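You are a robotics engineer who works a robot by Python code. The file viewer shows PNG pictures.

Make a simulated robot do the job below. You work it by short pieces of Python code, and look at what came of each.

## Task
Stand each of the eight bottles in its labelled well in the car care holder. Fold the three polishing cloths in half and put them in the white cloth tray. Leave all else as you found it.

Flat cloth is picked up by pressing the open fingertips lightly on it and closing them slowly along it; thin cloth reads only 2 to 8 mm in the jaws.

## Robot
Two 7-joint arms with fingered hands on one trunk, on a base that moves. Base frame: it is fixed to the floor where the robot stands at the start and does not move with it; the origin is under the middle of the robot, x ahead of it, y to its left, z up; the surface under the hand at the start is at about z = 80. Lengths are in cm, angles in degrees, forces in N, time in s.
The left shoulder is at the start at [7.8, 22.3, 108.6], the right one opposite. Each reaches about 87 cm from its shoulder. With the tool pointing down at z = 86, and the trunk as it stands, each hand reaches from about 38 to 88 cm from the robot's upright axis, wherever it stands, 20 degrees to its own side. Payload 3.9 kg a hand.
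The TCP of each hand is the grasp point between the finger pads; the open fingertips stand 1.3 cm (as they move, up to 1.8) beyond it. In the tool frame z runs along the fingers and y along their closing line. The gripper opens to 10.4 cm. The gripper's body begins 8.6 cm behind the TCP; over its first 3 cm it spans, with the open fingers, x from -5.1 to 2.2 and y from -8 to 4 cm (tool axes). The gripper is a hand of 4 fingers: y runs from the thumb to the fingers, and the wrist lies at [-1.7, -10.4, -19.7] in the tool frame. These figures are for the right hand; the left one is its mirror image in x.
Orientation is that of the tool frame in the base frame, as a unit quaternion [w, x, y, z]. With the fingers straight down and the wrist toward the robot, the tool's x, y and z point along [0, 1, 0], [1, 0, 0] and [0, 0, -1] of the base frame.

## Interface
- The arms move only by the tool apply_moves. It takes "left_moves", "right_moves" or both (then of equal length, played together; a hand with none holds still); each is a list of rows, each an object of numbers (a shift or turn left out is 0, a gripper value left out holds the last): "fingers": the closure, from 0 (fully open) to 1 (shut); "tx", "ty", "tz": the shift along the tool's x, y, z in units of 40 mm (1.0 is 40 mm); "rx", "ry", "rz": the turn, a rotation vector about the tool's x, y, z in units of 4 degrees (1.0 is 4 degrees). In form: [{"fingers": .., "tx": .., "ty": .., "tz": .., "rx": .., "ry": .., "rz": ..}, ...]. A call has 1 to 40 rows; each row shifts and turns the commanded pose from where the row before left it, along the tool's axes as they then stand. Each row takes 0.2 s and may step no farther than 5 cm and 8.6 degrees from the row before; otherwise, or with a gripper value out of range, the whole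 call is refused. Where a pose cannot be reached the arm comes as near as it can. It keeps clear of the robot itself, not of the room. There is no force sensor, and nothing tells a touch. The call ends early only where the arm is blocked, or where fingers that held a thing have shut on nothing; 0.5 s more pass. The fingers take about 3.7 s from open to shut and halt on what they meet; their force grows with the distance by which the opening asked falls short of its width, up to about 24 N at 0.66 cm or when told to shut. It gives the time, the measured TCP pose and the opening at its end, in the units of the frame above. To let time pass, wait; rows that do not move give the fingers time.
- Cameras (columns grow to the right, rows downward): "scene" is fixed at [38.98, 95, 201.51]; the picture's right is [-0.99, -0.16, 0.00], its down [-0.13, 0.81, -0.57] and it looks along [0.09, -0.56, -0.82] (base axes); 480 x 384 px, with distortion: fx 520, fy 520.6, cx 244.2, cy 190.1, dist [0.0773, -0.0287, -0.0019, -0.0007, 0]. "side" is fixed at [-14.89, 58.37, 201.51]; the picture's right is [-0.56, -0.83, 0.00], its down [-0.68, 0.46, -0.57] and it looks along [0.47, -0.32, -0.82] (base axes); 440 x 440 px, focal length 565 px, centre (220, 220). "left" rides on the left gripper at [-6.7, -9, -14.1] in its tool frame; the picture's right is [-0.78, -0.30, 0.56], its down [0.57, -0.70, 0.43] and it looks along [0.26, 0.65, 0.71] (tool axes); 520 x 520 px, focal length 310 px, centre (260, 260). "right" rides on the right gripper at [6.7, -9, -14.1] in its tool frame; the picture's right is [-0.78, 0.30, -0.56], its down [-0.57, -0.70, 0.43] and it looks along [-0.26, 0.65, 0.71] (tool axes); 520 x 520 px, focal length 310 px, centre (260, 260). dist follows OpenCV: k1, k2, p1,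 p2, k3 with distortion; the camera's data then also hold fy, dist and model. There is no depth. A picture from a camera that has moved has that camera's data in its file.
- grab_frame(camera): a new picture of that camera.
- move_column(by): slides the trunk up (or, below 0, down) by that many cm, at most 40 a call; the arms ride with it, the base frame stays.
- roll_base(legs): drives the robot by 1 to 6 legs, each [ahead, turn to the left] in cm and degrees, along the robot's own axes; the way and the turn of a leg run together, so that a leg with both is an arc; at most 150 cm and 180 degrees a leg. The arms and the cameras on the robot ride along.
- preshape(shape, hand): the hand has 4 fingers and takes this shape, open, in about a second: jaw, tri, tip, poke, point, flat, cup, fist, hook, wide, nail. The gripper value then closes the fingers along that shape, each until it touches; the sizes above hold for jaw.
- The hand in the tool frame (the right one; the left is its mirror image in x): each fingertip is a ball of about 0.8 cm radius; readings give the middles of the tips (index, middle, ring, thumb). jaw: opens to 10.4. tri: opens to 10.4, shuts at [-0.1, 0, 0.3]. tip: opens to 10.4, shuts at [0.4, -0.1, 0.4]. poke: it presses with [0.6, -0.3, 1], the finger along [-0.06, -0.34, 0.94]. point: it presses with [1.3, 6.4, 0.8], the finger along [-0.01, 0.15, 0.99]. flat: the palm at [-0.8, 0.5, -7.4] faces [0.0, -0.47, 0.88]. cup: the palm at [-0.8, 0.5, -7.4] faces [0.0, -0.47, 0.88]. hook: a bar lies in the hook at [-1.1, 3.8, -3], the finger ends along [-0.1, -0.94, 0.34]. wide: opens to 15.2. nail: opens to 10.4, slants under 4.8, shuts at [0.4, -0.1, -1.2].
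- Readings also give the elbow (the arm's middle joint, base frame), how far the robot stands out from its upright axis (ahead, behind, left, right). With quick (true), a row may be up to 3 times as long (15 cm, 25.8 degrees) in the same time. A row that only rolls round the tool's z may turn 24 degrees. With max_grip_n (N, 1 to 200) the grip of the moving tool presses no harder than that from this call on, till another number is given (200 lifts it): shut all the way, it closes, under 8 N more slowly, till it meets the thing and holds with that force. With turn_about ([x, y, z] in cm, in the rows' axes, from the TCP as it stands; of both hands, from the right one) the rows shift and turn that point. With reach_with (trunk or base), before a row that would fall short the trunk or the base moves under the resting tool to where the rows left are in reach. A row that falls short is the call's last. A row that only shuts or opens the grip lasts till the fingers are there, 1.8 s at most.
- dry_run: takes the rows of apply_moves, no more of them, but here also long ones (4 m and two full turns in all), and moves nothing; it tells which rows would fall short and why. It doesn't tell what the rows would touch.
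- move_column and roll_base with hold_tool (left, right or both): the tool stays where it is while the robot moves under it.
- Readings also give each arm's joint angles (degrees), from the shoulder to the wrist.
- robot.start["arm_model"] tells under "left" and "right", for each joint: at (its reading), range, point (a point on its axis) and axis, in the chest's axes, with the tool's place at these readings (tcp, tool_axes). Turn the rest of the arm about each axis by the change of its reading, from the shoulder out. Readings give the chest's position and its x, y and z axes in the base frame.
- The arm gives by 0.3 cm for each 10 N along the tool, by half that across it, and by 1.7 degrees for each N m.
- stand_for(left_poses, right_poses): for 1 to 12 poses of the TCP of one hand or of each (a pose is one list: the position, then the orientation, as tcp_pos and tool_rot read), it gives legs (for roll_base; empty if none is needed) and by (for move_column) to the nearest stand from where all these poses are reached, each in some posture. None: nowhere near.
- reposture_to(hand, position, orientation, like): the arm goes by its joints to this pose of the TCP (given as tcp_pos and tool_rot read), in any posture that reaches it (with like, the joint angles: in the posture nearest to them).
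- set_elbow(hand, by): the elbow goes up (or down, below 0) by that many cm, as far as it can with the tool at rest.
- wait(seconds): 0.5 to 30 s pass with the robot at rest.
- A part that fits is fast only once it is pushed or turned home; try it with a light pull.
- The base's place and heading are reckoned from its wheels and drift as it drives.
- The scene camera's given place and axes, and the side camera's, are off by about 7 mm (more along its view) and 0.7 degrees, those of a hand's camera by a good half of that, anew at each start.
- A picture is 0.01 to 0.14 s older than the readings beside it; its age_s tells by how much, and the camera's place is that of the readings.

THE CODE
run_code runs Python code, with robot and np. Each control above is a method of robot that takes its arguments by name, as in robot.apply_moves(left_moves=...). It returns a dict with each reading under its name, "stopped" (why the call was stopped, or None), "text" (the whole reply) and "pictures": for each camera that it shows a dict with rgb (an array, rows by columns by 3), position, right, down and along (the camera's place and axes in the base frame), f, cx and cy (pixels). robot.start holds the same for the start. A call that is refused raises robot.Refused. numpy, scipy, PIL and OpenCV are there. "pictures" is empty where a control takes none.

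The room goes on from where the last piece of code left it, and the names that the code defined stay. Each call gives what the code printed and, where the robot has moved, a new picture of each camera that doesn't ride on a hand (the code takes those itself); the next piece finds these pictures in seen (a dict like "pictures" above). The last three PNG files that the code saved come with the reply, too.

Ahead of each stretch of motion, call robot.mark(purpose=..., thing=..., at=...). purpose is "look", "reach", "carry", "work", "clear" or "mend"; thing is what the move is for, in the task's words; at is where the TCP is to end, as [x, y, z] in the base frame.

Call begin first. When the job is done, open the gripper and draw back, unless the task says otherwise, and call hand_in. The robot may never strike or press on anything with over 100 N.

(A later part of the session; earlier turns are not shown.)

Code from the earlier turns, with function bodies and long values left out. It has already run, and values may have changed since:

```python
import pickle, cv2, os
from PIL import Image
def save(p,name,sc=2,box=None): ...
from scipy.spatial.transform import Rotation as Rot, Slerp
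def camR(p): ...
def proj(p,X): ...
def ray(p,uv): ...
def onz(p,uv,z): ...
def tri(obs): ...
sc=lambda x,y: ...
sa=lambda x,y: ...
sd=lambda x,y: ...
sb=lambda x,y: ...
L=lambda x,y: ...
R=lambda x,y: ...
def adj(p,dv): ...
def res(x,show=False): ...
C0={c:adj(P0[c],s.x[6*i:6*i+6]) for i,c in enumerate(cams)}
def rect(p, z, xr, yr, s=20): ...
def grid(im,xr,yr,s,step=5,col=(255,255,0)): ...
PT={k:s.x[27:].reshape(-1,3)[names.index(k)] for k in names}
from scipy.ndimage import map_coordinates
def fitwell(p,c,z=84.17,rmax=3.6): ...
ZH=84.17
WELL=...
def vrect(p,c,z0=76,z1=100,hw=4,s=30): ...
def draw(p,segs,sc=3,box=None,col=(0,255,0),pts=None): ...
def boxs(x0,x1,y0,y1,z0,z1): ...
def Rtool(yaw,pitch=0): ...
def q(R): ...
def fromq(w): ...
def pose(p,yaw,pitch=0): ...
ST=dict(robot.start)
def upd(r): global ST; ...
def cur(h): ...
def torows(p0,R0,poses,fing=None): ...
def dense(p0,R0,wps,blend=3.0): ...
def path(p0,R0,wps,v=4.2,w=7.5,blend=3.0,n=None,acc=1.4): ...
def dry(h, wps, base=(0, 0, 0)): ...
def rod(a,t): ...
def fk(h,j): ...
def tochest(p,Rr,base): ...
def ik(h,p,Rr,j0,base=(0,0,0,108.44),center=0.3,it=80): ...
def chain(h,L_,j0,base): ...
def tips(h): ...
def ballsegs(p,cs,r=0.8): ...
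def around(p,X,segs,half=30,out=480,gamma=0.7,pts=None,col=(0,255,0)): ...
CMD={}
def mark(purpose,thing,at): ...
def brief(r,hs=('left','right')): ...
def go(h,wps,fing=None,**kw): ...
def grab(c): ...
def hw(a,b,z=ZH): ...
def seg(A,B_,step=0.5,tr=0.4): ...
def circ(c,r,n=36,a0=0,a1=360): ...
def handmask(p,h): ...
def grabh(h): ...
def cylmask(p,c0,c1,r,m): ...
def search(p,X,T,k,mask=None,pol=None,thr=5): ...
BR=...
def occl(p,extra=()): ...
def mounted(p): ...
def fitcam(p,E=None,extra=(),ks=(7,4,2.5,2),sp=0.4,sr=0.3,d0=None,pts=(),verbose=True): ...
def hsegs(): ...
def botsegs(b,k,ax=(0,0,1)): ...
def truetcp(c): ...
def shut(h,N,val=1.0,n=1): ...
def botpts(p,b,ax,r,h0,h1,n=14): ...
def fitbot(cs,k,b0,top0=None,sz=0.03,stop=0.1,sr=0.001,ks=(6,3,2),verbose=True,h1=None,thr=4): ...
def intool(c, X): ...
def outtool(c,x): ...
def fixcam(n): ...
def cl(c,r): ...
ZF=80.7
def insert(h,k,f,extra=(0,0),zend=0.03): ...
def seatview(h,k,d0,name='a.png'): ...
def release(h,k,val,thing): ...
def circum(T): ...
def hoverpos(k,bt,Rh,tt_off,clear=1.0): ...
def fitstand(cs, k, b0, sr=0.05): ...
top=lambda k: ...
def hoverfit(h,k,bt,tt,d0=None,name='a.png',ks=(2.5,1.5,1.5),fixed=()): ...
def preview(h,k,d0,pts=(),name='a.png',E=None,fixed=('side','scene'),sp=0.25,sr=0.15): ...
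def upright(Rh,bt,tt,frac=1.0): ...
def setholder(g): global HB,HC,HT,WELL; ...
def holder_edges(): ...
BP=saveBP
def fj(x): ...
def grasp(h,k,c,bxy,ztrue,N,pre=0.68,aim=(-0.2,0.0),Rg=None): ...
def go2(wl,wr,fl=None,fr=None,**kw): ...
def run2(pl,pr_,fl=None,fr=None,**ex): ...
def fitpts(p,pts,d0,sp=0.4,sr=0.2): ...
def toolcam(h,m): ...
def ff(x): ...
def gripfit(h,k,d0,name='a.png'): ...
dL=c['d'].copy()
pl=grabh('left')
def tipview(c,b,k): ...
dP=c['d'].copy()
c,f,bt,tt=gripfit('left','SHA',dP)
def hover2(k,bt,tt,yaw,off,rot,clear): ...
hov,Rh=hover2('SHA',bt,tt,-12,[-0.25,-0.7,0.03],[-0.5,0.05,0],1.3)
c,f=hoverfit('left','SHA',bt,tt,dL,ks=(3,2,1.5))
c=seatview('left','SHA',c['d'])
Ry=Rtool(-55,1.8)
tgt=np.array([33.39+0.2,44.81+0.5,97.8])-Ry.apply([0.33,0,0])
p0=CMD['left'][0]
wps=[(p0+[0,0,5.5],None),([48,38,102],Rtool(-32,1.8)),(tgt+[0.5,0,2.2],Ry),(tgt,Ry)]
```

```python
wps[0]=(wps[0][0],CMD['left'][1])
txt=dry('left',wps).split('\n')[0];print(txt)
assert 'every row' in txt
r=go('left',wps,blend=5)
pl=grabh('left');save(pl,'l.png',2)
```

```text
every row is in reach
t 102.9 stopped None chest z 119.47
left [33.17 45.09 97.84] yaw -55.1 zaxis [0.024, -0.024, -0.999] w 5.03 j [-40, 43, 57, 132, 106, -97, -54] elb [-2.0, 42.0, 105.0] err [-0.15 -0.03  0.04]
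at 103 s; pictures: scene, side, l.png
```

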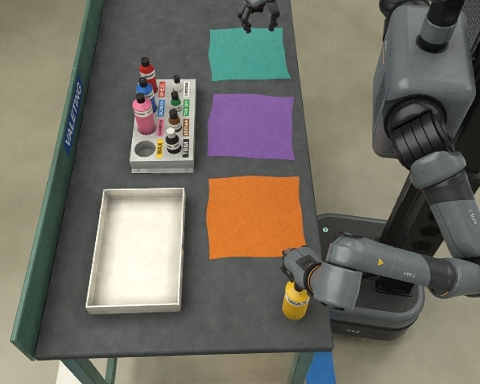

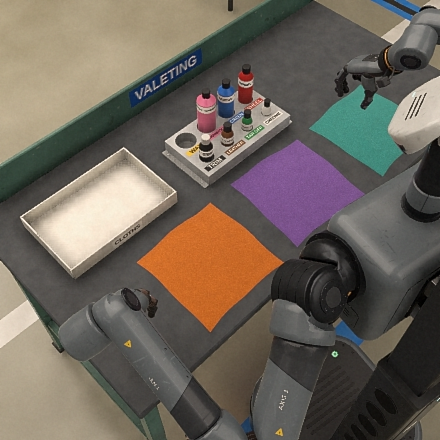

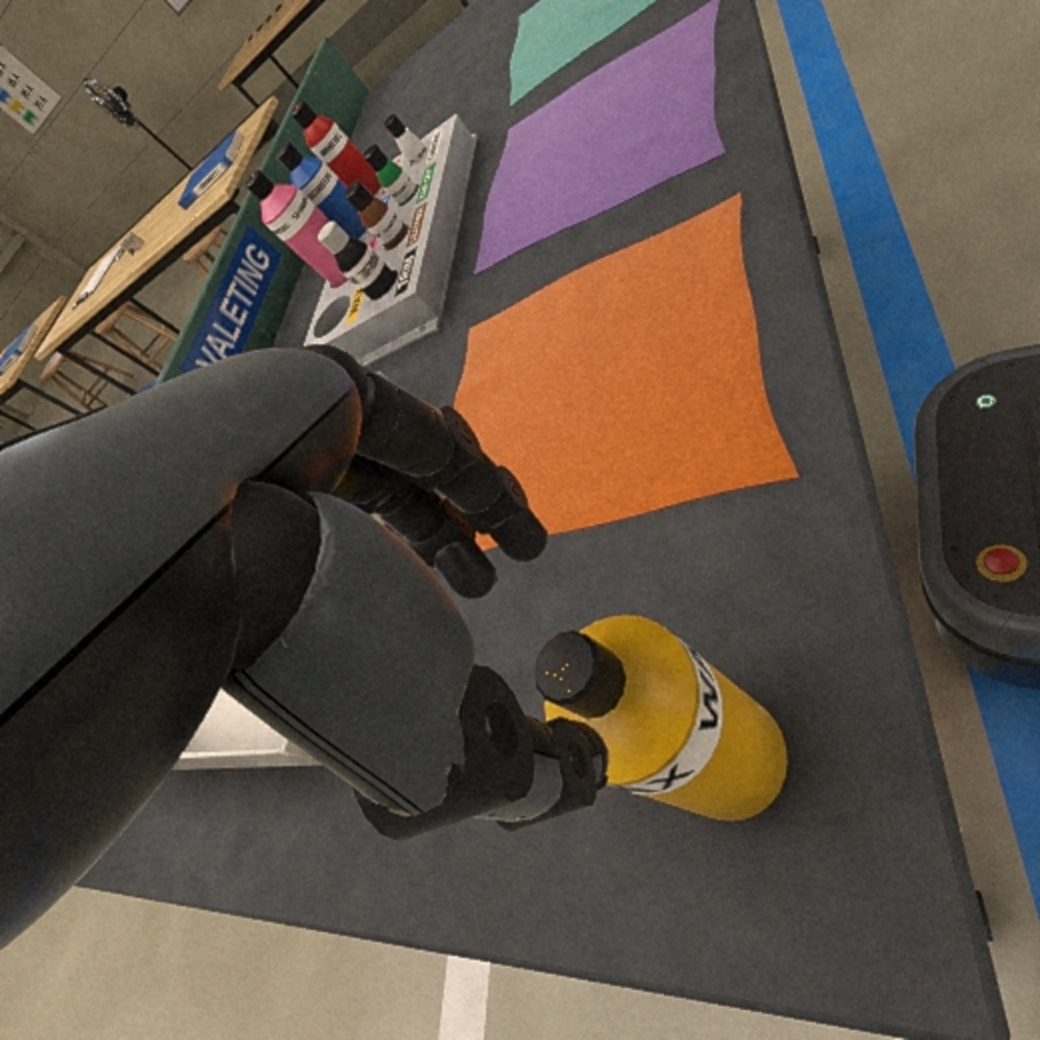

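```python
ptsL=[(PT['oNL'],np.array([799,477])/2),(PT['oFR'],np.array([470,327])/2),(PT['pFL'],np.array([474,274])/2),(PT['pNL'],np.array([724,152])/2),(PT['hNR'],np.array([456,114])/2),(top('WAX'),np.array([567,666])/2)]
c=fitpts(mounted(pl),ptsL,dP,sp=0.3,sr=0.3)
b,rr=fitstand([c],'WAX',BP['WAX'],0.01)
print('true tcp',truetcp(c),'true-told',truetcp(c)-c['tcp'][0],'bottle - true tcp',b-truetcp(c))
tipview(c,b,'WAX');cY=c
```

```text
cam [-0.28 -0.37 -0.03 -0.65  0.24  0.18] res [-0.2 -0.6 -0.3  0.5  0.1  0.4  0.4  0.2  0.4 -0.6  0.1  0.2]
WAX stands at [33.39 44.84] r 2.90 n 56 med 0.06 in 1.00
true tcp [32.85 44.6  97.81] true-told [-0.32 -0.49 -0.03] bottle - true tcp [  0.54   0.24 -17.66]
at 103 s; pictures: a.png
```

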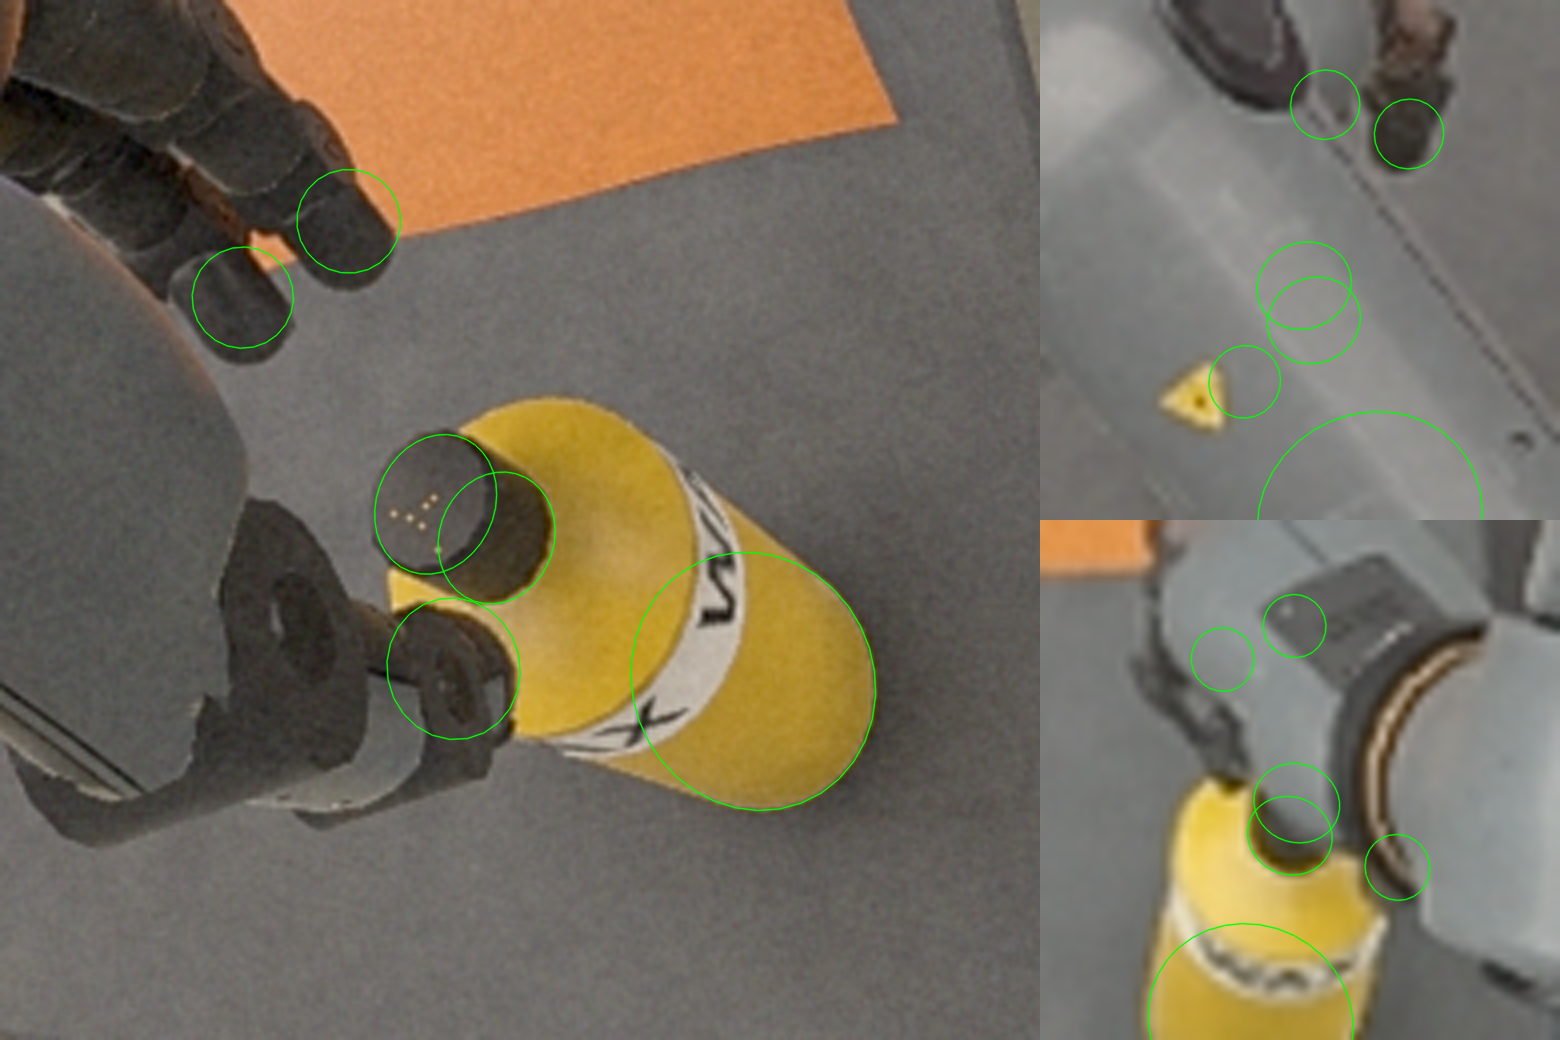

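```python
BP['WAX']=b;dY=c['d'].copy()
grasp('left','WAX',c,b,94.1,18,pre=0.66,aim=(-0.3,0.0))
c,f,bt,tt=gripfit('left','WAX',dY)
```

```text
t 104.0 stopped None chest z 119.47
left [33.55 45.21 94.1 ] yaw -55.1 zaxis [0.024, -0.024, -0.999] w 3.31 j [-40, 41, 52, 130, 100, -94, -57] elb [-3.0, 41.0, 104.0] err [-0.07  0.03  0.01]
t 105.5 stopped None chest z 119.47
left [33.57 45.2  94.11] yaw -55.1 zaxis [0.024, -0.024, -0.999] w 1.83 j [-40, 41, 52, 130, 100, -94, -57] elb [-3.0, 41.0, 104.0] err [-0.05  0.02  0.02]
[[-0.81, 1.72, 0.4], [1.11, 1.4, 0.33], [3.05, -0.72, -5.95], [0.05, -1.74, 0.19]]
cap from tips (array([-0.1 ,  0.06]), np.float64(1.8058243797956592))
WAX bottom [33.52 44.81 80.15] top [33.38 44.83] r 2.90 n 56 med 0.06 in 1.00
bt [ 0.33 -0.48 13.92] tt [ 0.17  0.   -0.6 ]
at 106 s; pictures: scene, side, a.png
```

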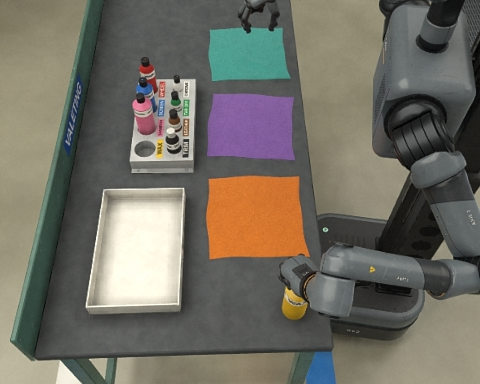

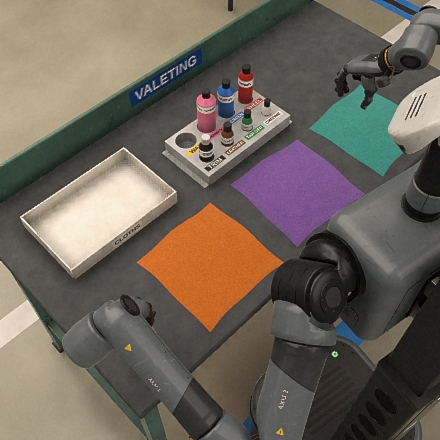

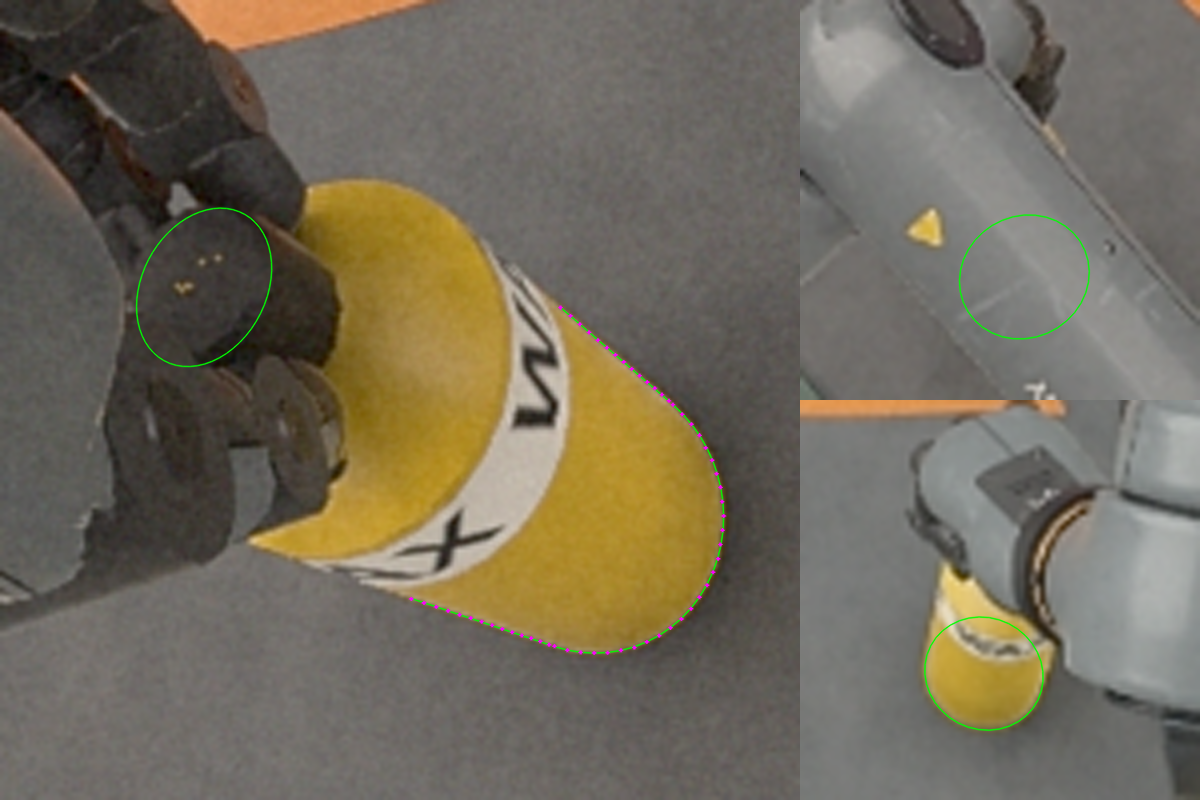

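```python
hov,Rh=hover2('WAX',bt,tt,-2,[-0.15,-0.58,-0.03],[-0.65,0.15,0],1.3)
p0,Rg=CMD['left']
mark('carry','yellow WAX bottle',hov-[0,0,4.75])
wps=[(p0+[0.5,0,7.4],Rg),([52,37,102],Rot.from_euler('z',25,degrees=True)*Rg),([79.3,16,102],Rh),([hov[0],hov[1],101.7],Rh),(hov,Rh)]
txt=dry('left',wps).split('\n')[0];print(txt);assert 'every row' in txt
r=go('left',wps,blend=4,v=3.6,acc=0.9)
BP['WAX']=None
c,f=hoverfit('left','WAX',bt,tt,np.array([-0.12,-0.43,-0.02,-0.65,0.15,-0.15]),ks=(3,2,1.5))
```

```text
every row is in reach
t 110.9 stopped None chest z 119.34
left [80.97  4.79 99.56] yaw -2.1 zaxis [0.037, -0.004, -0.999] w 1.6 j [66, 28, -52, 75, 37, -74, 51] elb [43.0, 28.0, 112.0] err [-0.11  0.07  0.13]
cam [-0.02 -0.69 -0.05 -0.69  0.12 -0.17] n 19 med 0.06 in 1.00 sd [0.22 0.21 0.37 0.28 0.28 0.2 ]
cam [ 0.05 -0.61 -0.27 -0.69  0.08 -0.14] n 27 med 0.07 in 0.85 sd [0.15 0.16 0.18 0.26 0.28 0.2 ]
WAX bottom [81.19  4.18 85.25] top [81.22  4.21] r 2.90 n 52 med 0.18 in 0.92
bottom - well [ 0.27 -0.14  1.08] lean [0.03 0.03] in tool [ 0.38 -0.33 13.94] was [ 0.33 -0.48 13.92] true-told [ 0.05 -0.79 -0.36]
at 111 s; pictures: scene, side, a.png
```

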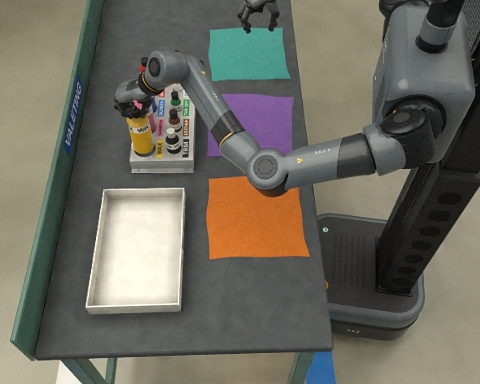

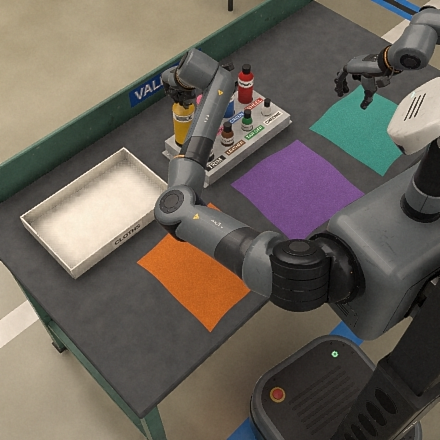

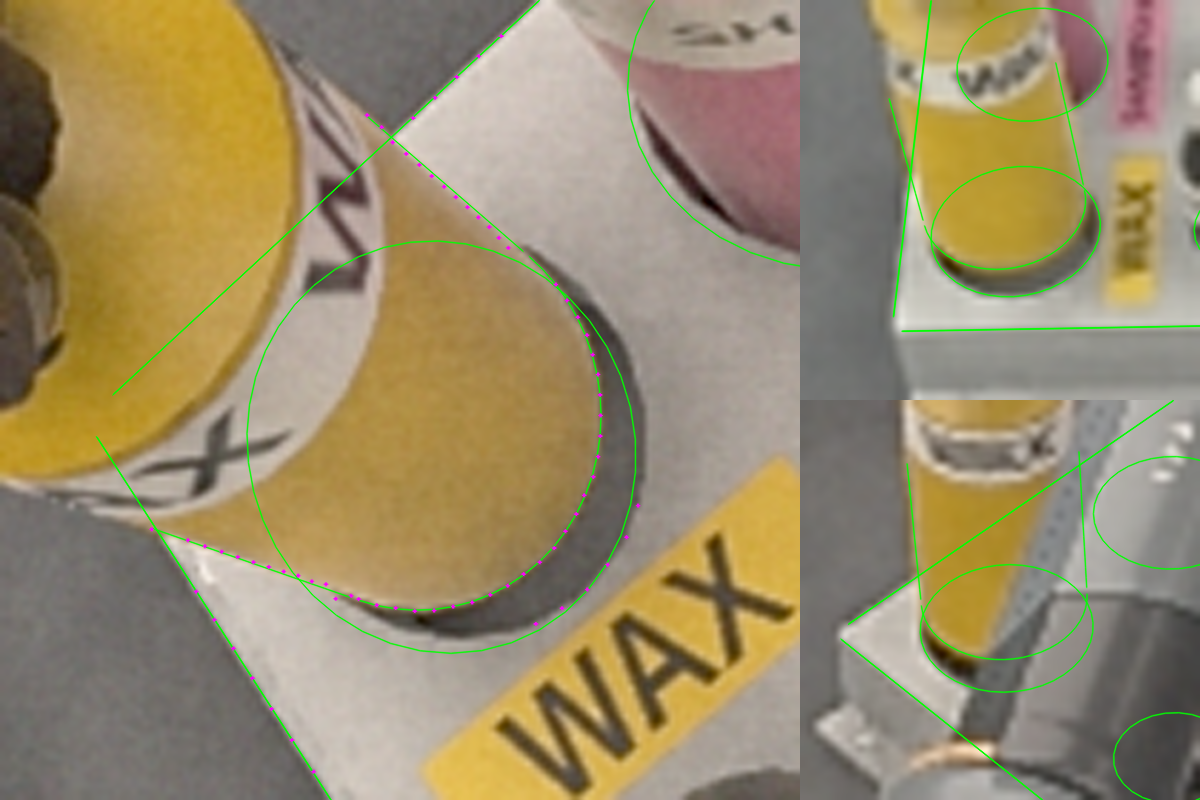

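```python
pl=grabh('left');pm=mounted(pl);d0=np.array([-0.12,-0.43,-0.02,-0.65,0.15,-0.15])
E=[e for e in holder_edges() if e[0] in('WAX','e1','e0','e3')][:]
names_e=[e[0] for e in holder_edges()]
E=[e for e in holder_edges() if e[0] in('WAX','e1')]
c0=adj(pm,d0);c0['d']=d0
ex=[(outtool(c0,bt),outtool(c0,tt),BR['WAX'][0]+0.15)]
c=fitcam(pm,E=E,extra=ex,d0=d0,ks=(3,2,1.5),sp=np.array([.2,.2,.05]),sr=0.1)
f=fitbot([c],'WAX',outtool(c,bt),outtool(c,tt),stop=0.08,ks=(3,2,1.5))
print('bottom - well',f['b']-[*WELL['WAX'][:2],ZH],'lean',f['top'][:2]-f['b'][:2])
scn=fixcam('scene')
f2=fitbot([c,scn],'WAX',f['b'],f['top'],sz=0.2,stop=0.2,ks=(1.5,1.2));print(f2['b']-[*WELL['WAX'][:2],ZH])
Image.fromarray(np.hstack([around(c,f['b'],hsegs()+f['segs'][0],90,900,pts=np.vstack([f['Q'][0],c['Q']])),around(scn,f['b']+[0,0,2],hsegs()+f2['segs'][1],22,900,pts=f2['Q'][1])])).save('a.png')
```

```text
cam [-0.06 -0.42 -0.02 -0.65  0.15 -0.16] n 22 med 0.07 in 1.00 sd [0.06 0.05 0.05 0.1  0.09 0.09]
WAX bottom [81.04  4.38 85.5 ] top [81.15  4.44] r 2.90 n 53 med 0.15 in 0.91
bottom - well [0.12 0.07 1.33] lean [0.1  0.05]
WAX bottom [81.07  4.39 85.43] top [81.08  4.41] r 2.90 n 101 med 0.24 in 0.95
[0.15 0.08 1.26]
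at 111 s; pictures: a.png
```

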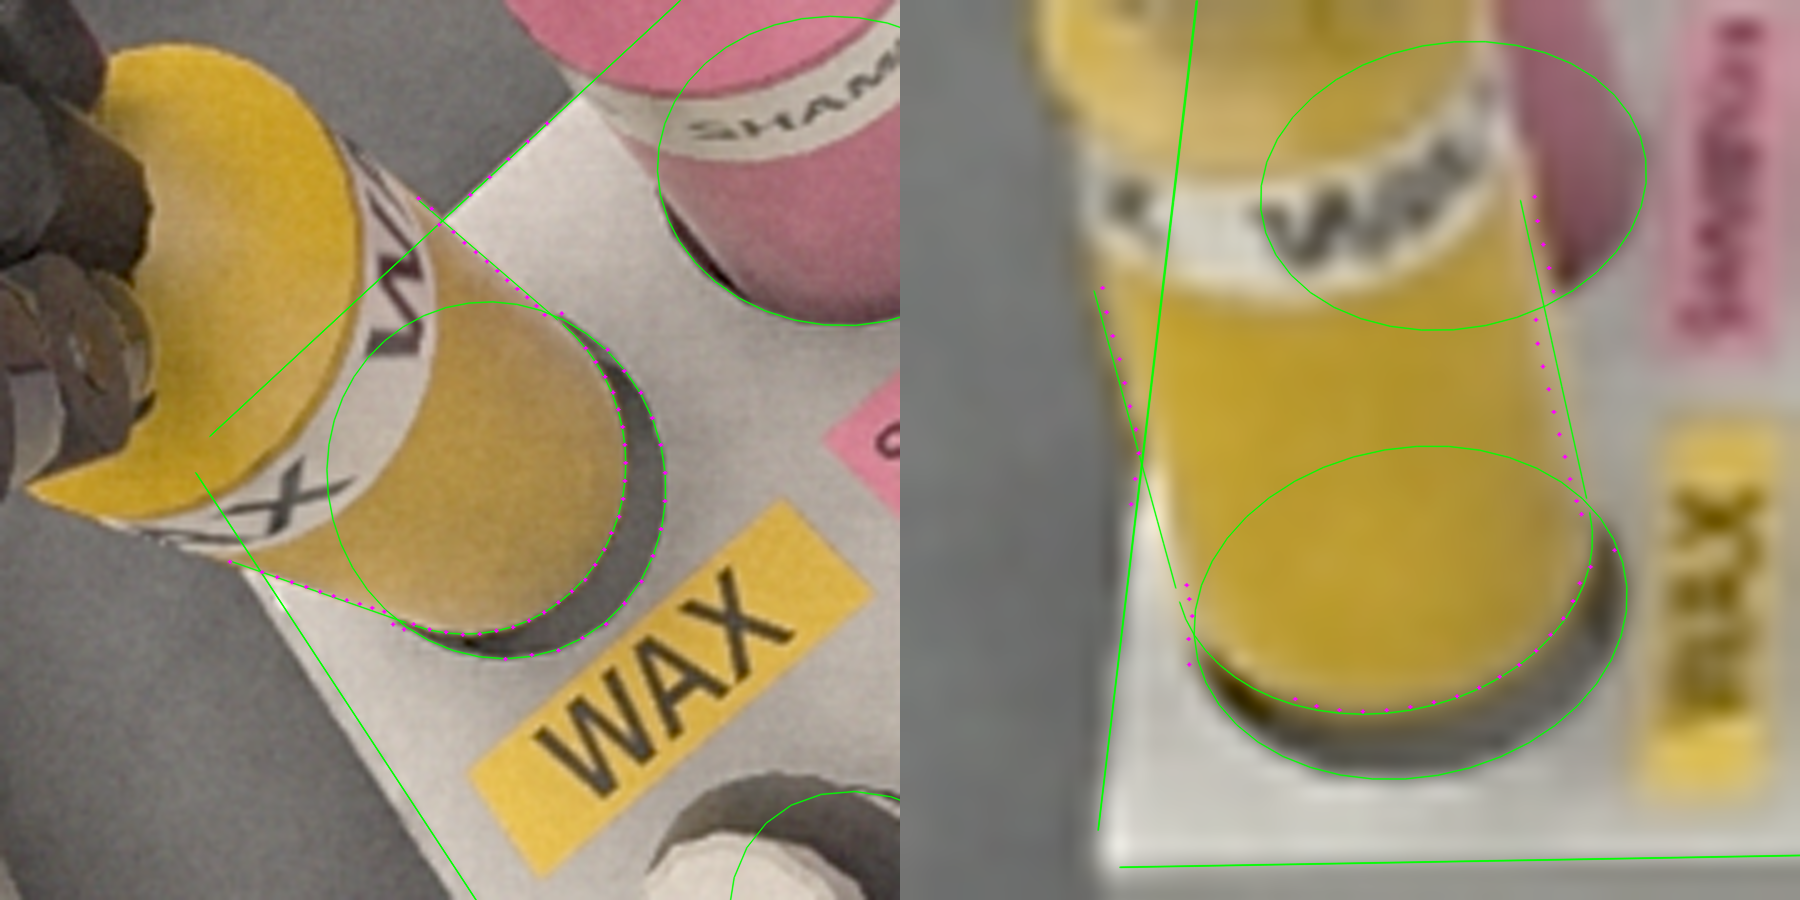

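```python
insert('left','WAX',f,zend=0.03)
pl=grabh('left');c=adj(mounted(pl),c['d']);b=np.array([*WELL['WAX'][:2],ZF])
sg=[cl(b+[0,0,BR['WAX'][1]],1.1),cl(b+[0,0,BR['WAX'][1]-2],1.1)]
Image.fromarray(np.hstack([around(c,b+[0,0,7],hsegs()+sg,100,800),np.vstack([around(fixcam(n),b+[0,0,7],sg,35,400) for n in('scene','side')])])).save('a.png')
```

```text
t 112.9 stopped None chest z 119.35
left [80.82  4.72 94.88] yaw -2.1 zaxis [0.037, -0.004, -0.999] w 1.56 j [62, 27, -53, 73, 34, -69, 53] elb [42.0, 28.0, 110.0] err [-0.12  0.08  0.22]
at 113 s; pictures: scene, side, a.png
```

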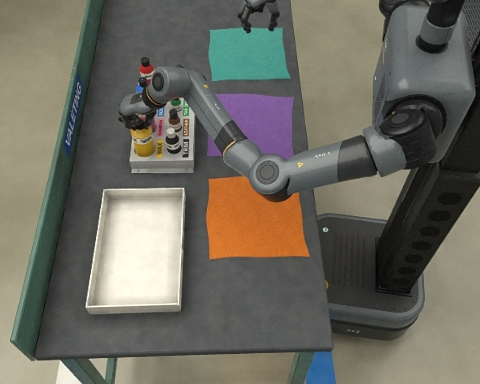

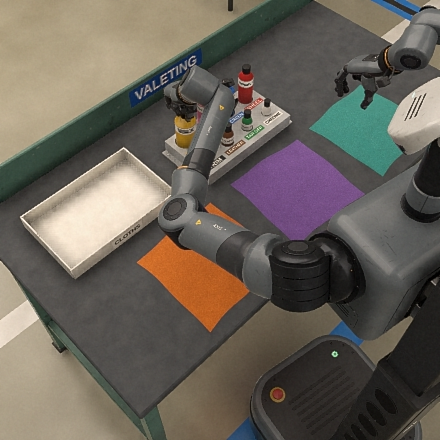

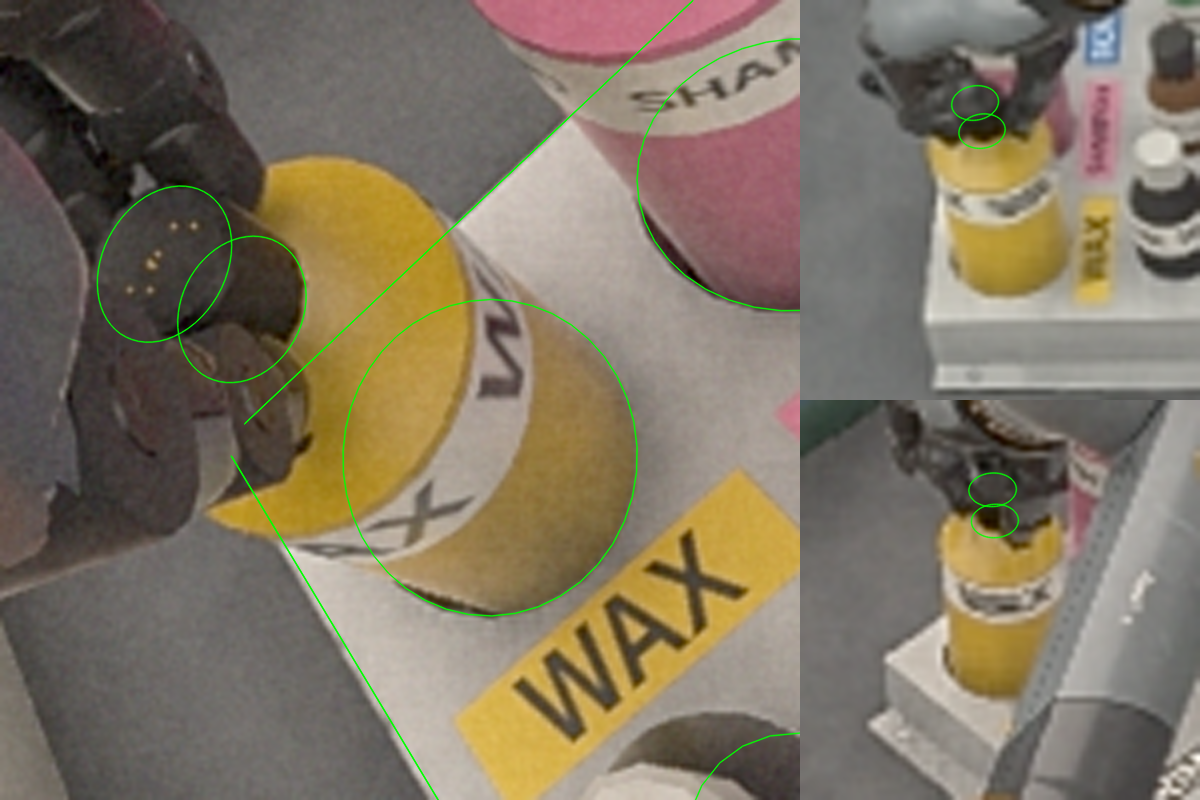

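```python
def clothmask(im,name):
    hsv=cv2.cvtColor(im,cv2.COLOR_RGB2HSV).astype(int);H,S_,V=hsv[...,0],hsv[...,1],hsv[...,2]
    lo,hi={'orange':(5,20),'purple':(128,150),'teal':(72,92)}[name]
    m=((H>=lo)&(H<=hi)&(S_>(130 if name=='orange' else 70))&(V>85)).astype(np.uint8)
    return cv2.morphologyEx(m,cv2.MORPH_OPEN,np.ones((3,3),np.uint8))
scn=fixcam('scene');sdn=fixcam('side')
xr,yr=(25,95),(-70,60)
a=rect(scn,80.2,xr,yr,12)
CL={}
for nm in('orange','purple','teal'):
    m=clothmask(a,nm);n_,lab,stt,cen=cv2.connectedComponentsWithStats(m);i=1+np.argmax(stt[1:,4])
    print(nm,'area',stt[i,4]/144,'centre',xr[1]-(cen[i,1]+.5)/12,yr[1]-(cen[i,0]+.5)/12)
Image.fromarray(grid(a,xr,yr,12,5)).save('a.png')
print(onz(cY,np.array([741,193])/2,80.2),onz(cY,np.array([508,128])/2,80.2),onz(cY,np.array([510,106])/2,80.2))
TC=np.array([74.45,34.72]);TY=10.1
def tw(a,b,z): 
    t=np.radians(TY);return np.array([TC[0]+a*np.cos(t)-b*np.sin(t),TC[1]+a*np.sin(t)+b*np.cos(t),z])
def pair(c,yaw,z,hs=10.5):
    v=np.array([-np.sin(np.radians(yaw)),np.cos(np.radians(yaw))]);return np.r_[np.array(c[:2])+hs*v,z],np.r_[np.array(c[:2])-hs*v,z]
sr0=np.array([78,45,-60,100,-124,80,-115.]);sl0=np.array([55,45,-40,100,45,-75,45.])
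def chk(nm,c,yaw,z,base,pitch=0):
    pl_,pr_=pair(c,yaw,z);o=[]
    for h,p,sd_ in(('left',pl_,sl0),('right',pr_,sr0)):
        j,e,m,el=ik(h,p,Rtool(yaw,pitch),sd_,base,center=0.25,it=60);o.append('%s e%.1f m%.0f %s el%s'%(h[0],e,m,np.round(j).astype(int).tolist(),np.round(el).astype(int).tolist()))
    print(nm,base,' | '.join(o))
for zc in(119.4,114):
    chk('orange',(46,19.6),10.7,81.3,(6.9,0,0,zc))
    for S in((17,2.4),(19.5,3)):
        for hd in(22,28):
            chk('trayfar',tw(7,0,0),TY,96,(*S,hd,zc));chk('traynear',tw(-5,0,0),TY,82.5,(*S,hd,zc))
        chk('purple',(51.8,-12.9),5.8,81.3,(*S,-15,zc));chk('teal',(57.5,-45.3),-79,81.3,(*S,-50,zc))
```

```text
orange area 580.1944444444445 centre 47.25357279647628 21.262627471633074
purple area 418.125 centre 49.00492304711289 -15.893409178984669
teal area 681.9027777777778 centre 58.01231745320488 -45.18317395495991
[35.57  4.64 80.2 ] [ 66.31 -24.68  80.2 ] [ 67.49 -29.91  80.2 ]
orange (6.9, 0, 0, 119.4) l e0.0 m5 [-28, 78, -25, 139, 1, -54, 82] el[8, 50, 113] | r e0.0 m27 [90, 22, -101, 105, -137, 68, -72] el[45, -22, 121]
trayfar (17, 2.4, 22, 119.4) l e0.0 m52 [58, 43, -49, 78, 51, -63, 31] el[34, 48, 111] | r e0.0 m46 [87, 36, -81, 64, -118, 66, -114] el[62, -10, 122]
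traynear (17, 2.4, 22, 119.4) l e0.0 m44 [32, 51, -48, 100, 34, -55, 42] el[23, 50, 105] | r e0.0 m34 [83, 34, -94, 84, -130, 65, -85] el[62, -10, 119]
trayfar (17, 2.4, 28, 119.4) l e0.0 m54 [65, 33, -53, 69, 53, -61, 28] el[34, 46, 112] | r e0.0 m45 [84, 46, -80, 72, -119, 68, -111] el[64, -10, 122]
traynear (17, 2.4, 28, 119.4) l e0.0 m50 [39, 44, -53, 94, 35, -55, 40] el[22, 49, 104] | r e0.0 m32 [80, 43, -93, 91, -132, 67, -82] el[64, -10, 119]
purple (17, 2.4, -15, 119.4) l e0.0 m10 [5, 27, -71, 127, -25, -105, 88] el[36, 31, 92] | r e0.0 m15 [39, 80, -66, 129, -145, 46, -123] el[23, -50, 116]
teal (17, 2.4, -50, 119.4) l e0.0 m60 [46, 37, -56, 81, 45, -49, 24] el[63, 2, 105] | r e0.0 m33 [80, 42, -95, 89, -131, 72, -72] el[16, -46, 119]
trayfar (19.5, 3, 22, 119.4) l e0.0 m50 [55, 47, -48, 86, 50, -65, 34] el[34, 50, 111] | r e0.0 m45 [87, 38, -82, 72, -119, 68, -109] el[65, -10, 123]
traynear (19.5, 3, 22, 119.4) l e0.0 m38 [28, 54, -47, 106, 32, -55, 44] el[23, 51, 105] | r e0.0 m33 [84, 35, -95, 90, -131, 67, -80] el[65, -9, 120]
trayfar (19.5, 3, 28, 119.4) l e0.0 m52 [61, 38, -52, 78, 51, -63, 32] el[34, 48, 112] | r e0.0 m44 [84, 48, -80, 79, -120, 70, -106] el[67, -11, 123]
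traynear (19.5, 3, 28, 119.4) l e0.0 m44 [35, 47, -52, 100, 33, -56, 42] el[23, 50, 104] | r e0.0 m31 [81, 43, -95, 96, -133, 69, -78] el[67, -9, 120]
purple (19.5, 3, -15, 119.4) l e0.0 m9 [2, 25, -74, 127, -29, -106, 88] el[36, 31, 92] | r e0.0 m11 [34, 84, -63, 133, -147, 45, -121] el[23, -49, 117]
teal (19.5, 3, -50, 119.4) l e0.0 m59 [46, 36, -58, 84, 42, -50, 28] el[65, 2, 105] | r e0.0 m32 [79, 46, -95, 94, -132, 72, -72] el[16, -46, 119]
orange (6.9, 0, 0, 114) l e2.8 m0 [-36, 74, -9, 144, 10, -60, 72] el[5, 49, 107] | r e0.0 m33 [93, 27, -96, 110, -131, 71, -76] el[45, -23, 118]
trayfar (17, 2.4, 22, 114) l e0.0 m47 [63, 45, -48, 79, 55, -68, 30] el[35, 48, 109] | r e0.0 m45 [91, 38, -79, 65, -115, 70, -117] el[62, -10, 119]
traynear (17, 2.4, 22, 114) l e0.0 m39 [35, 55, -45, 105, 39, -60, 42] el[23, 51, 101] | r e0.0 m37 [85, 39, -90, 89, -127, 69, -88] el[62, -11, 116]
trayfar (17, 2.4, 28, 114) l e0.0 m49 [69, 35, -52, 70, 56, -66, 28] el[34, 46, 109] | r e0.0 m43 [88, 48, -78, 73, -116, 72, -114] el[64, -11, 119]
traynear (17, 2.4, 28, 114) l e0.0 m44 [42, 47, -51, 100, 39, -60, 40] el[23, 50, 101] | r e0.0 m36 [82, 47, -88, 95, -128, 71, -86] el[64, -11, 116]
purple (17, 2.4, -15, 114) l e0.1 m0 [12, 27, -72, 135, -19, -115, 89] el[39, 30, 88] | r e0.0 m10 [46, 86, -65, 134, -135, 47, -124] el[22, -50, 115]
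teal (17, 2.4, -50, 114) l e0.0 m57 [49, 41, -54, 87, 48, -54, 24] el[64, 2, 101] | r e0.0 m37 [83, 46, -91, 94, -127, 76, -76] el[14, -46, 116]
trayfar (19.5, 3, 22, 114) l e0.0 m46 [59, 49, -47, 87, 55, -69, 34] el[35, 50, 108] | r e0.0 m43 [91, 41, -79, 72, -115, 72, -112] el[65, -11, 120]
traynear (19.5, 3, 22, 114) l e0.0 m33 [30, 58, -44, 111, 38, -61, 44] el[23, 52, 101] | r e0.0 m37 [86, 39, -91, 94, -127, 71, -84] el[65, -11, 116]
trayfar (19.5, 3, 28, 114) l e0.0 m47 [66, 40, -51, 80, 55, -68, 31] el[35, 49, 109] | r e0.0 m41 [88, 51, -78, 80, -116, 74, -109] el[66, -11, 120]
traynear (19.5, 3, 28, 114) l e0.0 m38 [38, 50, -50, 106, 38, -61, 42] el[23, 51, 101] | r e0.0 m35 [83, 48, -90, 100, -129, 74, -82] el[67, -11, 116]
purple (19.5, 3, -15, 114) l e0.0 m0 [5, 21, -72, 133, -29, -115, 83] el[37, 29, 86] | r e0.0 m6 [41, 91, -62, 138, -136, 46, -123] el[22, -50, 116]
teal (19.5, 3, -50, 114) l e0.0 m54 [49, 40, -55, 90, 45, -56, 28] el[66, 2, 101] | r e0.0 m35 [81, 51, -90, 99, -129, 76, -76] el[14, -46, 116]
at 113 s; pictures: a.png
```

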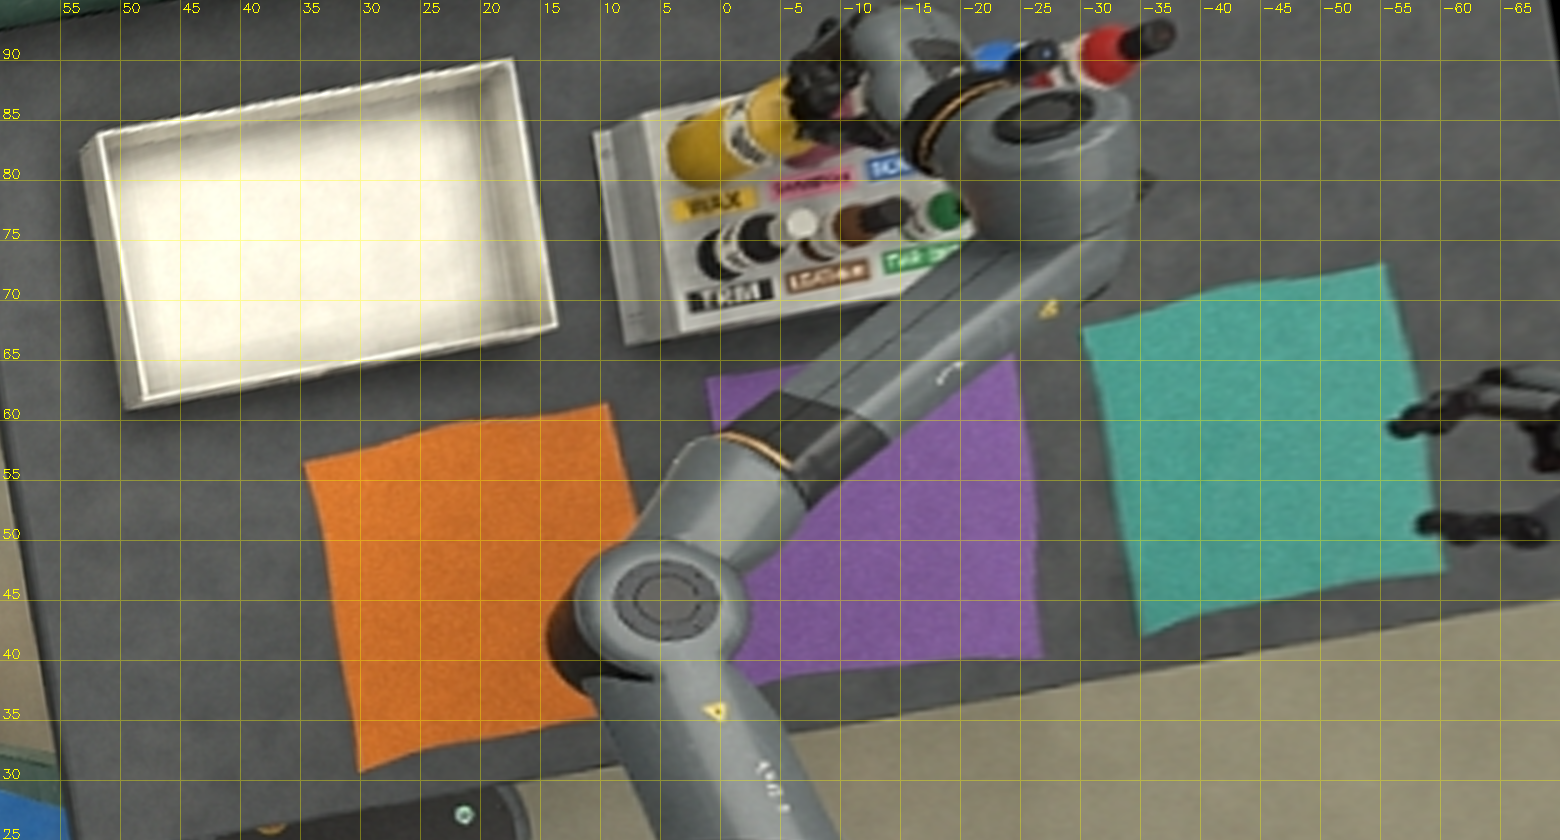

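```python
zc=122.9
chk('orange',(46,19.6),10.7,81.3,(6.9,0,22,zc));chk('orange up',(46.5,19.6),10.7,98,(6.9,0,22,zc))
S=(14.8,3.0)
chk('trayfar',tw(7,0,0),TY,97,(*S,22,zc));chk('traynear',tw(-5,0,0),TY,82.5,(*S,22,zc))
chk('purple',(51.8,-12.9),5.8,81.3,(*S,-15,zc));chk('purple up',(52.5,-12.9),5.8,98,(*S,-15,zc));chk('teal',(57.5,-45.3),-79,81.3,(*S,-50,zc))
chk('teal',(57.5,-45.3),-79,81.3,(*S,-56,zc))
xr,yr=(25,80),(-66,40);SS=20
U={}
for nm in('orange','purple','teal'):
    acc=0
    for pp in(C0['scene'],C0['side'],scn,sdn,C0['right'],cY):
        acc=acc+clothmask(rect(pp,80.2,xr,yr,SS),nm).astype(int)*(1 if pp is not cY or nm=='orange' else 0)
    m=(acc>=1).astype(np.uint8);n_,lab,stt,cen=cv2.connectedComponentsWithStats(m);i=1+np.argmax(stt[1:,4]);U[nm]=(lab==i).astype(np.uint8)
    print(nm,'area',stt[i,4]/SS**2,'centre',xr[1]-(cen[i,1]+.5)/SS,yr[1]-(cen[i,0]+.5)/SS)
def span(nm,p,yaw):
    u=np.array([np.cos(np.radians(yaw)),np.sin(np.radians(yaw))]);t=np.arange(-20,20,0.05);P=np.asarray(p)[:2]+np.outer(t,u)
    v=map_coordinates(U[nm],[(xr[1]-P[:,0])*SS-.5,(yr[1]-P[:,1])*SS-.5],order=0);return t[v>0].min(),t[v>0].max()
PINCH={}
for nm,cc,yaw in(('orange',(46,19.6),11),('purple',(51.8,-12.9),5.8),('teal',(57.5,-45.3),-79)):
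    o=[]
    for p in pair(cc,yaw,0)+(np.r_[cc,0],):
        a,b=span(nm,p,yaw);a2,b2=span(nm,p,yaw+90);print(nm,p,'along %.1f %.1f mid %.2f'%(a,b,(a+b)/2),'across %.1f %.1f'%(a2,b2))
Image.fromarray(grid(np.dstack([U['orange']*255,U['teal']*255,U['purple']*255]),xr,yr,SS)[::2,::2]).save('a.png')
```

```text
orange (6.9, 0, 22, 122.9) l e0.0 m20 [10, 54, -54, 124, 6, -61, 61] el[3, 46, 105] | r e0.0 m17 [77, 45, -103, 118, -147, 77, -61] el[52, -18, 121]
orange up (6.9, 0, 22, 122.9) l e0.0 m1 [25, 67, -44, 143, 31, -78, 63] el[6, 51, 113] | r e0.0 m13 [90, 60, -87, 131, -125, 83, -74] el[51, -24, 130]
trayfar (14.8, 3.0, 22, 122.9) l e0.0 m56 [60, 38, -51, 69, 50, -59, 29] el[34, 46, 114] | r e0.0 m46 [85, 34, -81, 59, -118, 62, -117] el[60, -9, 124]
traynear (14.8, 3.0, 22, 122.9) l e0.0 m53 [34, 46, -52, 91, 32, -51, 42] el[23, 49, 107] | r e0.0 m32 [80, 32, -96, 78, -132, 60, -86] el[60, -9, 121]
purple (14.8, 3.0, -15, 122.9) l e0.0 m17 [4, 26, -68, 120, -24, -98, 88] el[33, 32, 96] | r e0.0 m17 [39, 74, -68, 121, -147, 43, -124] el[22, -49, 117]
purple up (14.8, 3.0, -15, 122.9) l e2.6 m0 [61, 46, -83, 144, 34, -115, 127] el[56, 30, 115] | r e0.0 m12 [54, 90, -60, 132, -117, 50, -134] el[20, -49, 127]
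teal (14.8, 3.0, -50, 122.9) l e0.0 m57 [47, 34, -58, 71, 48, -43, 18] el[60, 1, 108] | r e0.0 m33 [79, 35, -98, 79, -131, 67, -73] el[16, -44, 120]
teal (14.8, 3.0, -56, 122.9) l e0.0 m65 [41, 42, -53, 79, 46, -44, 21] el[61, 1, 108] | r e0.0 m35 [81, 26, -98, 72, -129, 66, -77] el[15, -42, 120]
orange area 688.2675 centre 46.45539225301209 19.419866458172148
purple area 668.2575 centre 52.15285471917637 -12.925229140712972
teal area 696.2625 centre 57.955686881743596 -45.36433825245507
orange [44.   29.91  0.  ] along -12.8 13.2 mid 0.18 across -20.0 2.4
orange [48.    9.29  0.  ] along -12.9 13.2 mid 0.13 across -3.3 20.0
orange [46.  19.6  0. ] along -12.6 14.0 mid 0.70 across -13.8 12.9
purple [50.74 -2.45  0.  ] along -12.8 13.1 mid 0.13 across -20.0 2.4
purple [ 52.86 -23.35   0.  ] along -12.9 13.0 mid 0.03 across -2.9 20.0
purple [ 51.8 -12.9   0. ] along -12.5 13.8 mid 0.63 across -13.4 12.9
teal [ 67.81 -43.3    0.  ] along -13.0 13.2 mid 0.08 across -20.0 3.6
teal [ 47.19 -47.3    0.  ] along -13.1 13.1 mid 0.00 across -2.1 20.0
teal [ 57.5 -45.3   0. ] along -13.1 13.8 mid 0.30 across -12.6 14.1
at 113 s; pictures: a.png
```

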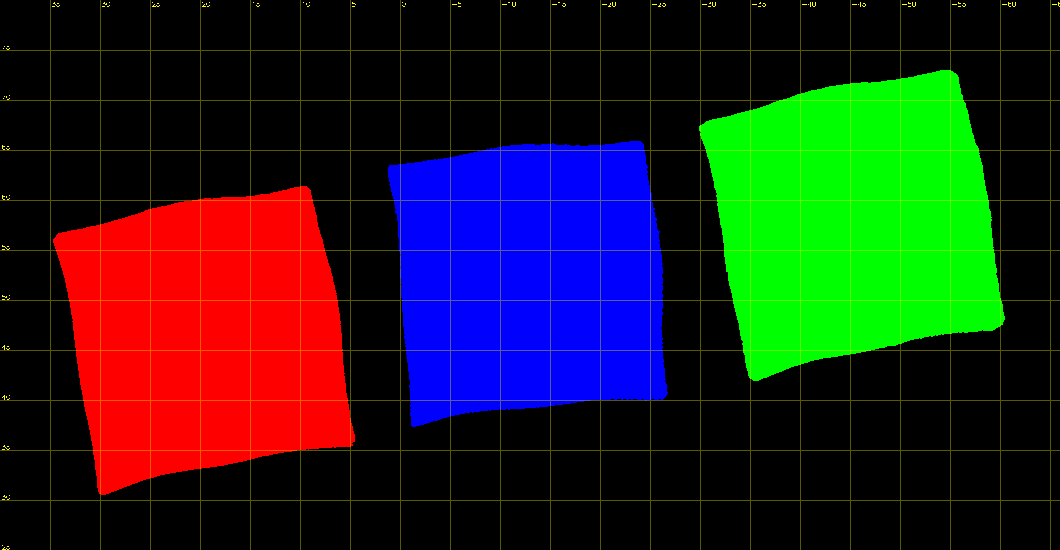

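```python
release('left','WAX',0.54,'yellow WAX bottle')
r=upd(robot.move_column(by=3.8));CMD.clear()
OC=(46.2,19.25);OY=11.0
pl_,pr_=pair(OC,OY,85.0,10.3)
mark('reach','orange polishing cloth',np.r_[pl_[:2],81.3])
r=upd(robot.roll_base(legs=[[0,22]]));brief(r);print(ST['robot x, y, heading'])
OFF={'left':np.array([-0.2,-0.35,0.0]),'right':np.array([-0.2,0.0,0.15])}
Rc=Rtool(OY,1.0)
wl=[(pl_+[4,1,6],Rc),(pl_-OFF['left'],Rc)];wr=[(pr_+[2,-2,7],Rc),(pr_-OFF['right'],Rc)]
def dry2(wl,wr):
    return robot.dry_run(left_moves=torows(*cur('left'),[(np.asarray(p,float),R_) for p,R_ in wl]),right_moves=torows(*cur('right'),[(np.asarray(p,float),R_) for p,R_ in wr]))['text']
dn=np.array([0,0,-4.]);up=np.array([7,1.4,13.5])
print(dry2(wl+[(wl[-1][0]+dn,Rc),(wl[-1][0]+up,Rc)],wr+[(wr[-1][0]+dn,Rc),(wr[-1][0]+up,Rc)]))
```

```text
w 4.72
t 117.4 stopped None chest z 123.28
left [74.01 31.48 98.59] yaw 19.4 zaxis [0.033, 0.008, -0.999] w 4.76 j [62, 27, -54, 73, 34, -69, 53] elb [29.0, 39.0, 114.0] err None
right [ 58.91  -8.64 109.88] yaw 29.2 zaxis [-0.001, 0.003, -1.0] w 4.8 j [53, 118, -50, 128, -84, 46, -152] elb [31.0, -43.0, 136.0] err None
[6.95, 0.01, 21.2]
every row is in reach
left fingertips at the last pose, as now bent (base frame): [[54.8, 30.7, 98.1], [54.4, 32.7, 98.1], [50.1, 33.8, 103.8], [48.3, 30.4, 98.1]]
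right fingertips at the last pose, as now bent (base frame): [[58.4, 12.1, 98.0], [58.7, 10.0, 98.0], [55.2, 7.4, 103.7], [52.2, 9.9, 98.0]]
at 117 s; pictures: scene, side
```

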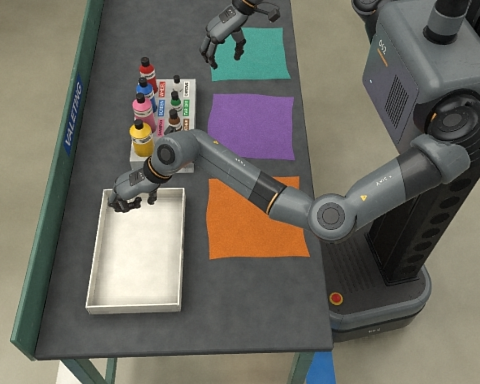

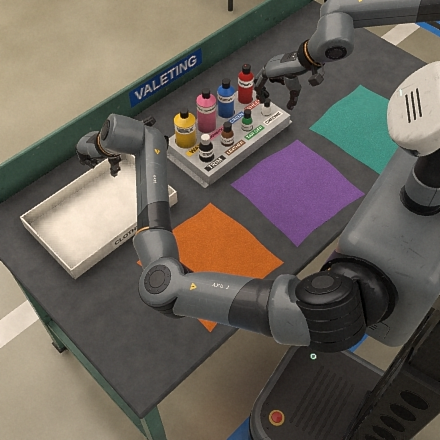

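```python
r=go2(wl,wr,fl=0.55,fr=0.55,blend=4)
pl=grabh('left');pr=grabh('right')
save(pl,'l.png',2);save(pr,'r.png',2)
```

```text
t 121.0 stopped None chest z 123.33
left [44.51 29.71 84.95] yaw 11.0 zaxis [0.018, 0.003, -1.0] w 4.76 j [14, 58, -55, 129, 8, -63, 65] elb [4.0, 48.0, 107.0] err [ 0.08 -0.   -0.05]
right [48.39  9.08 84.82] yaw 10.9 zaxis [0.018, 0.006, -1.0] w 4.72 j [47, 50, -71, 124, -159, 88, -87] elb [47.0, -27.0, 112.0] err [ 0.02 -0.06 -0.03]
at 121 s; pictures: scene, side, l.png, r.png
```

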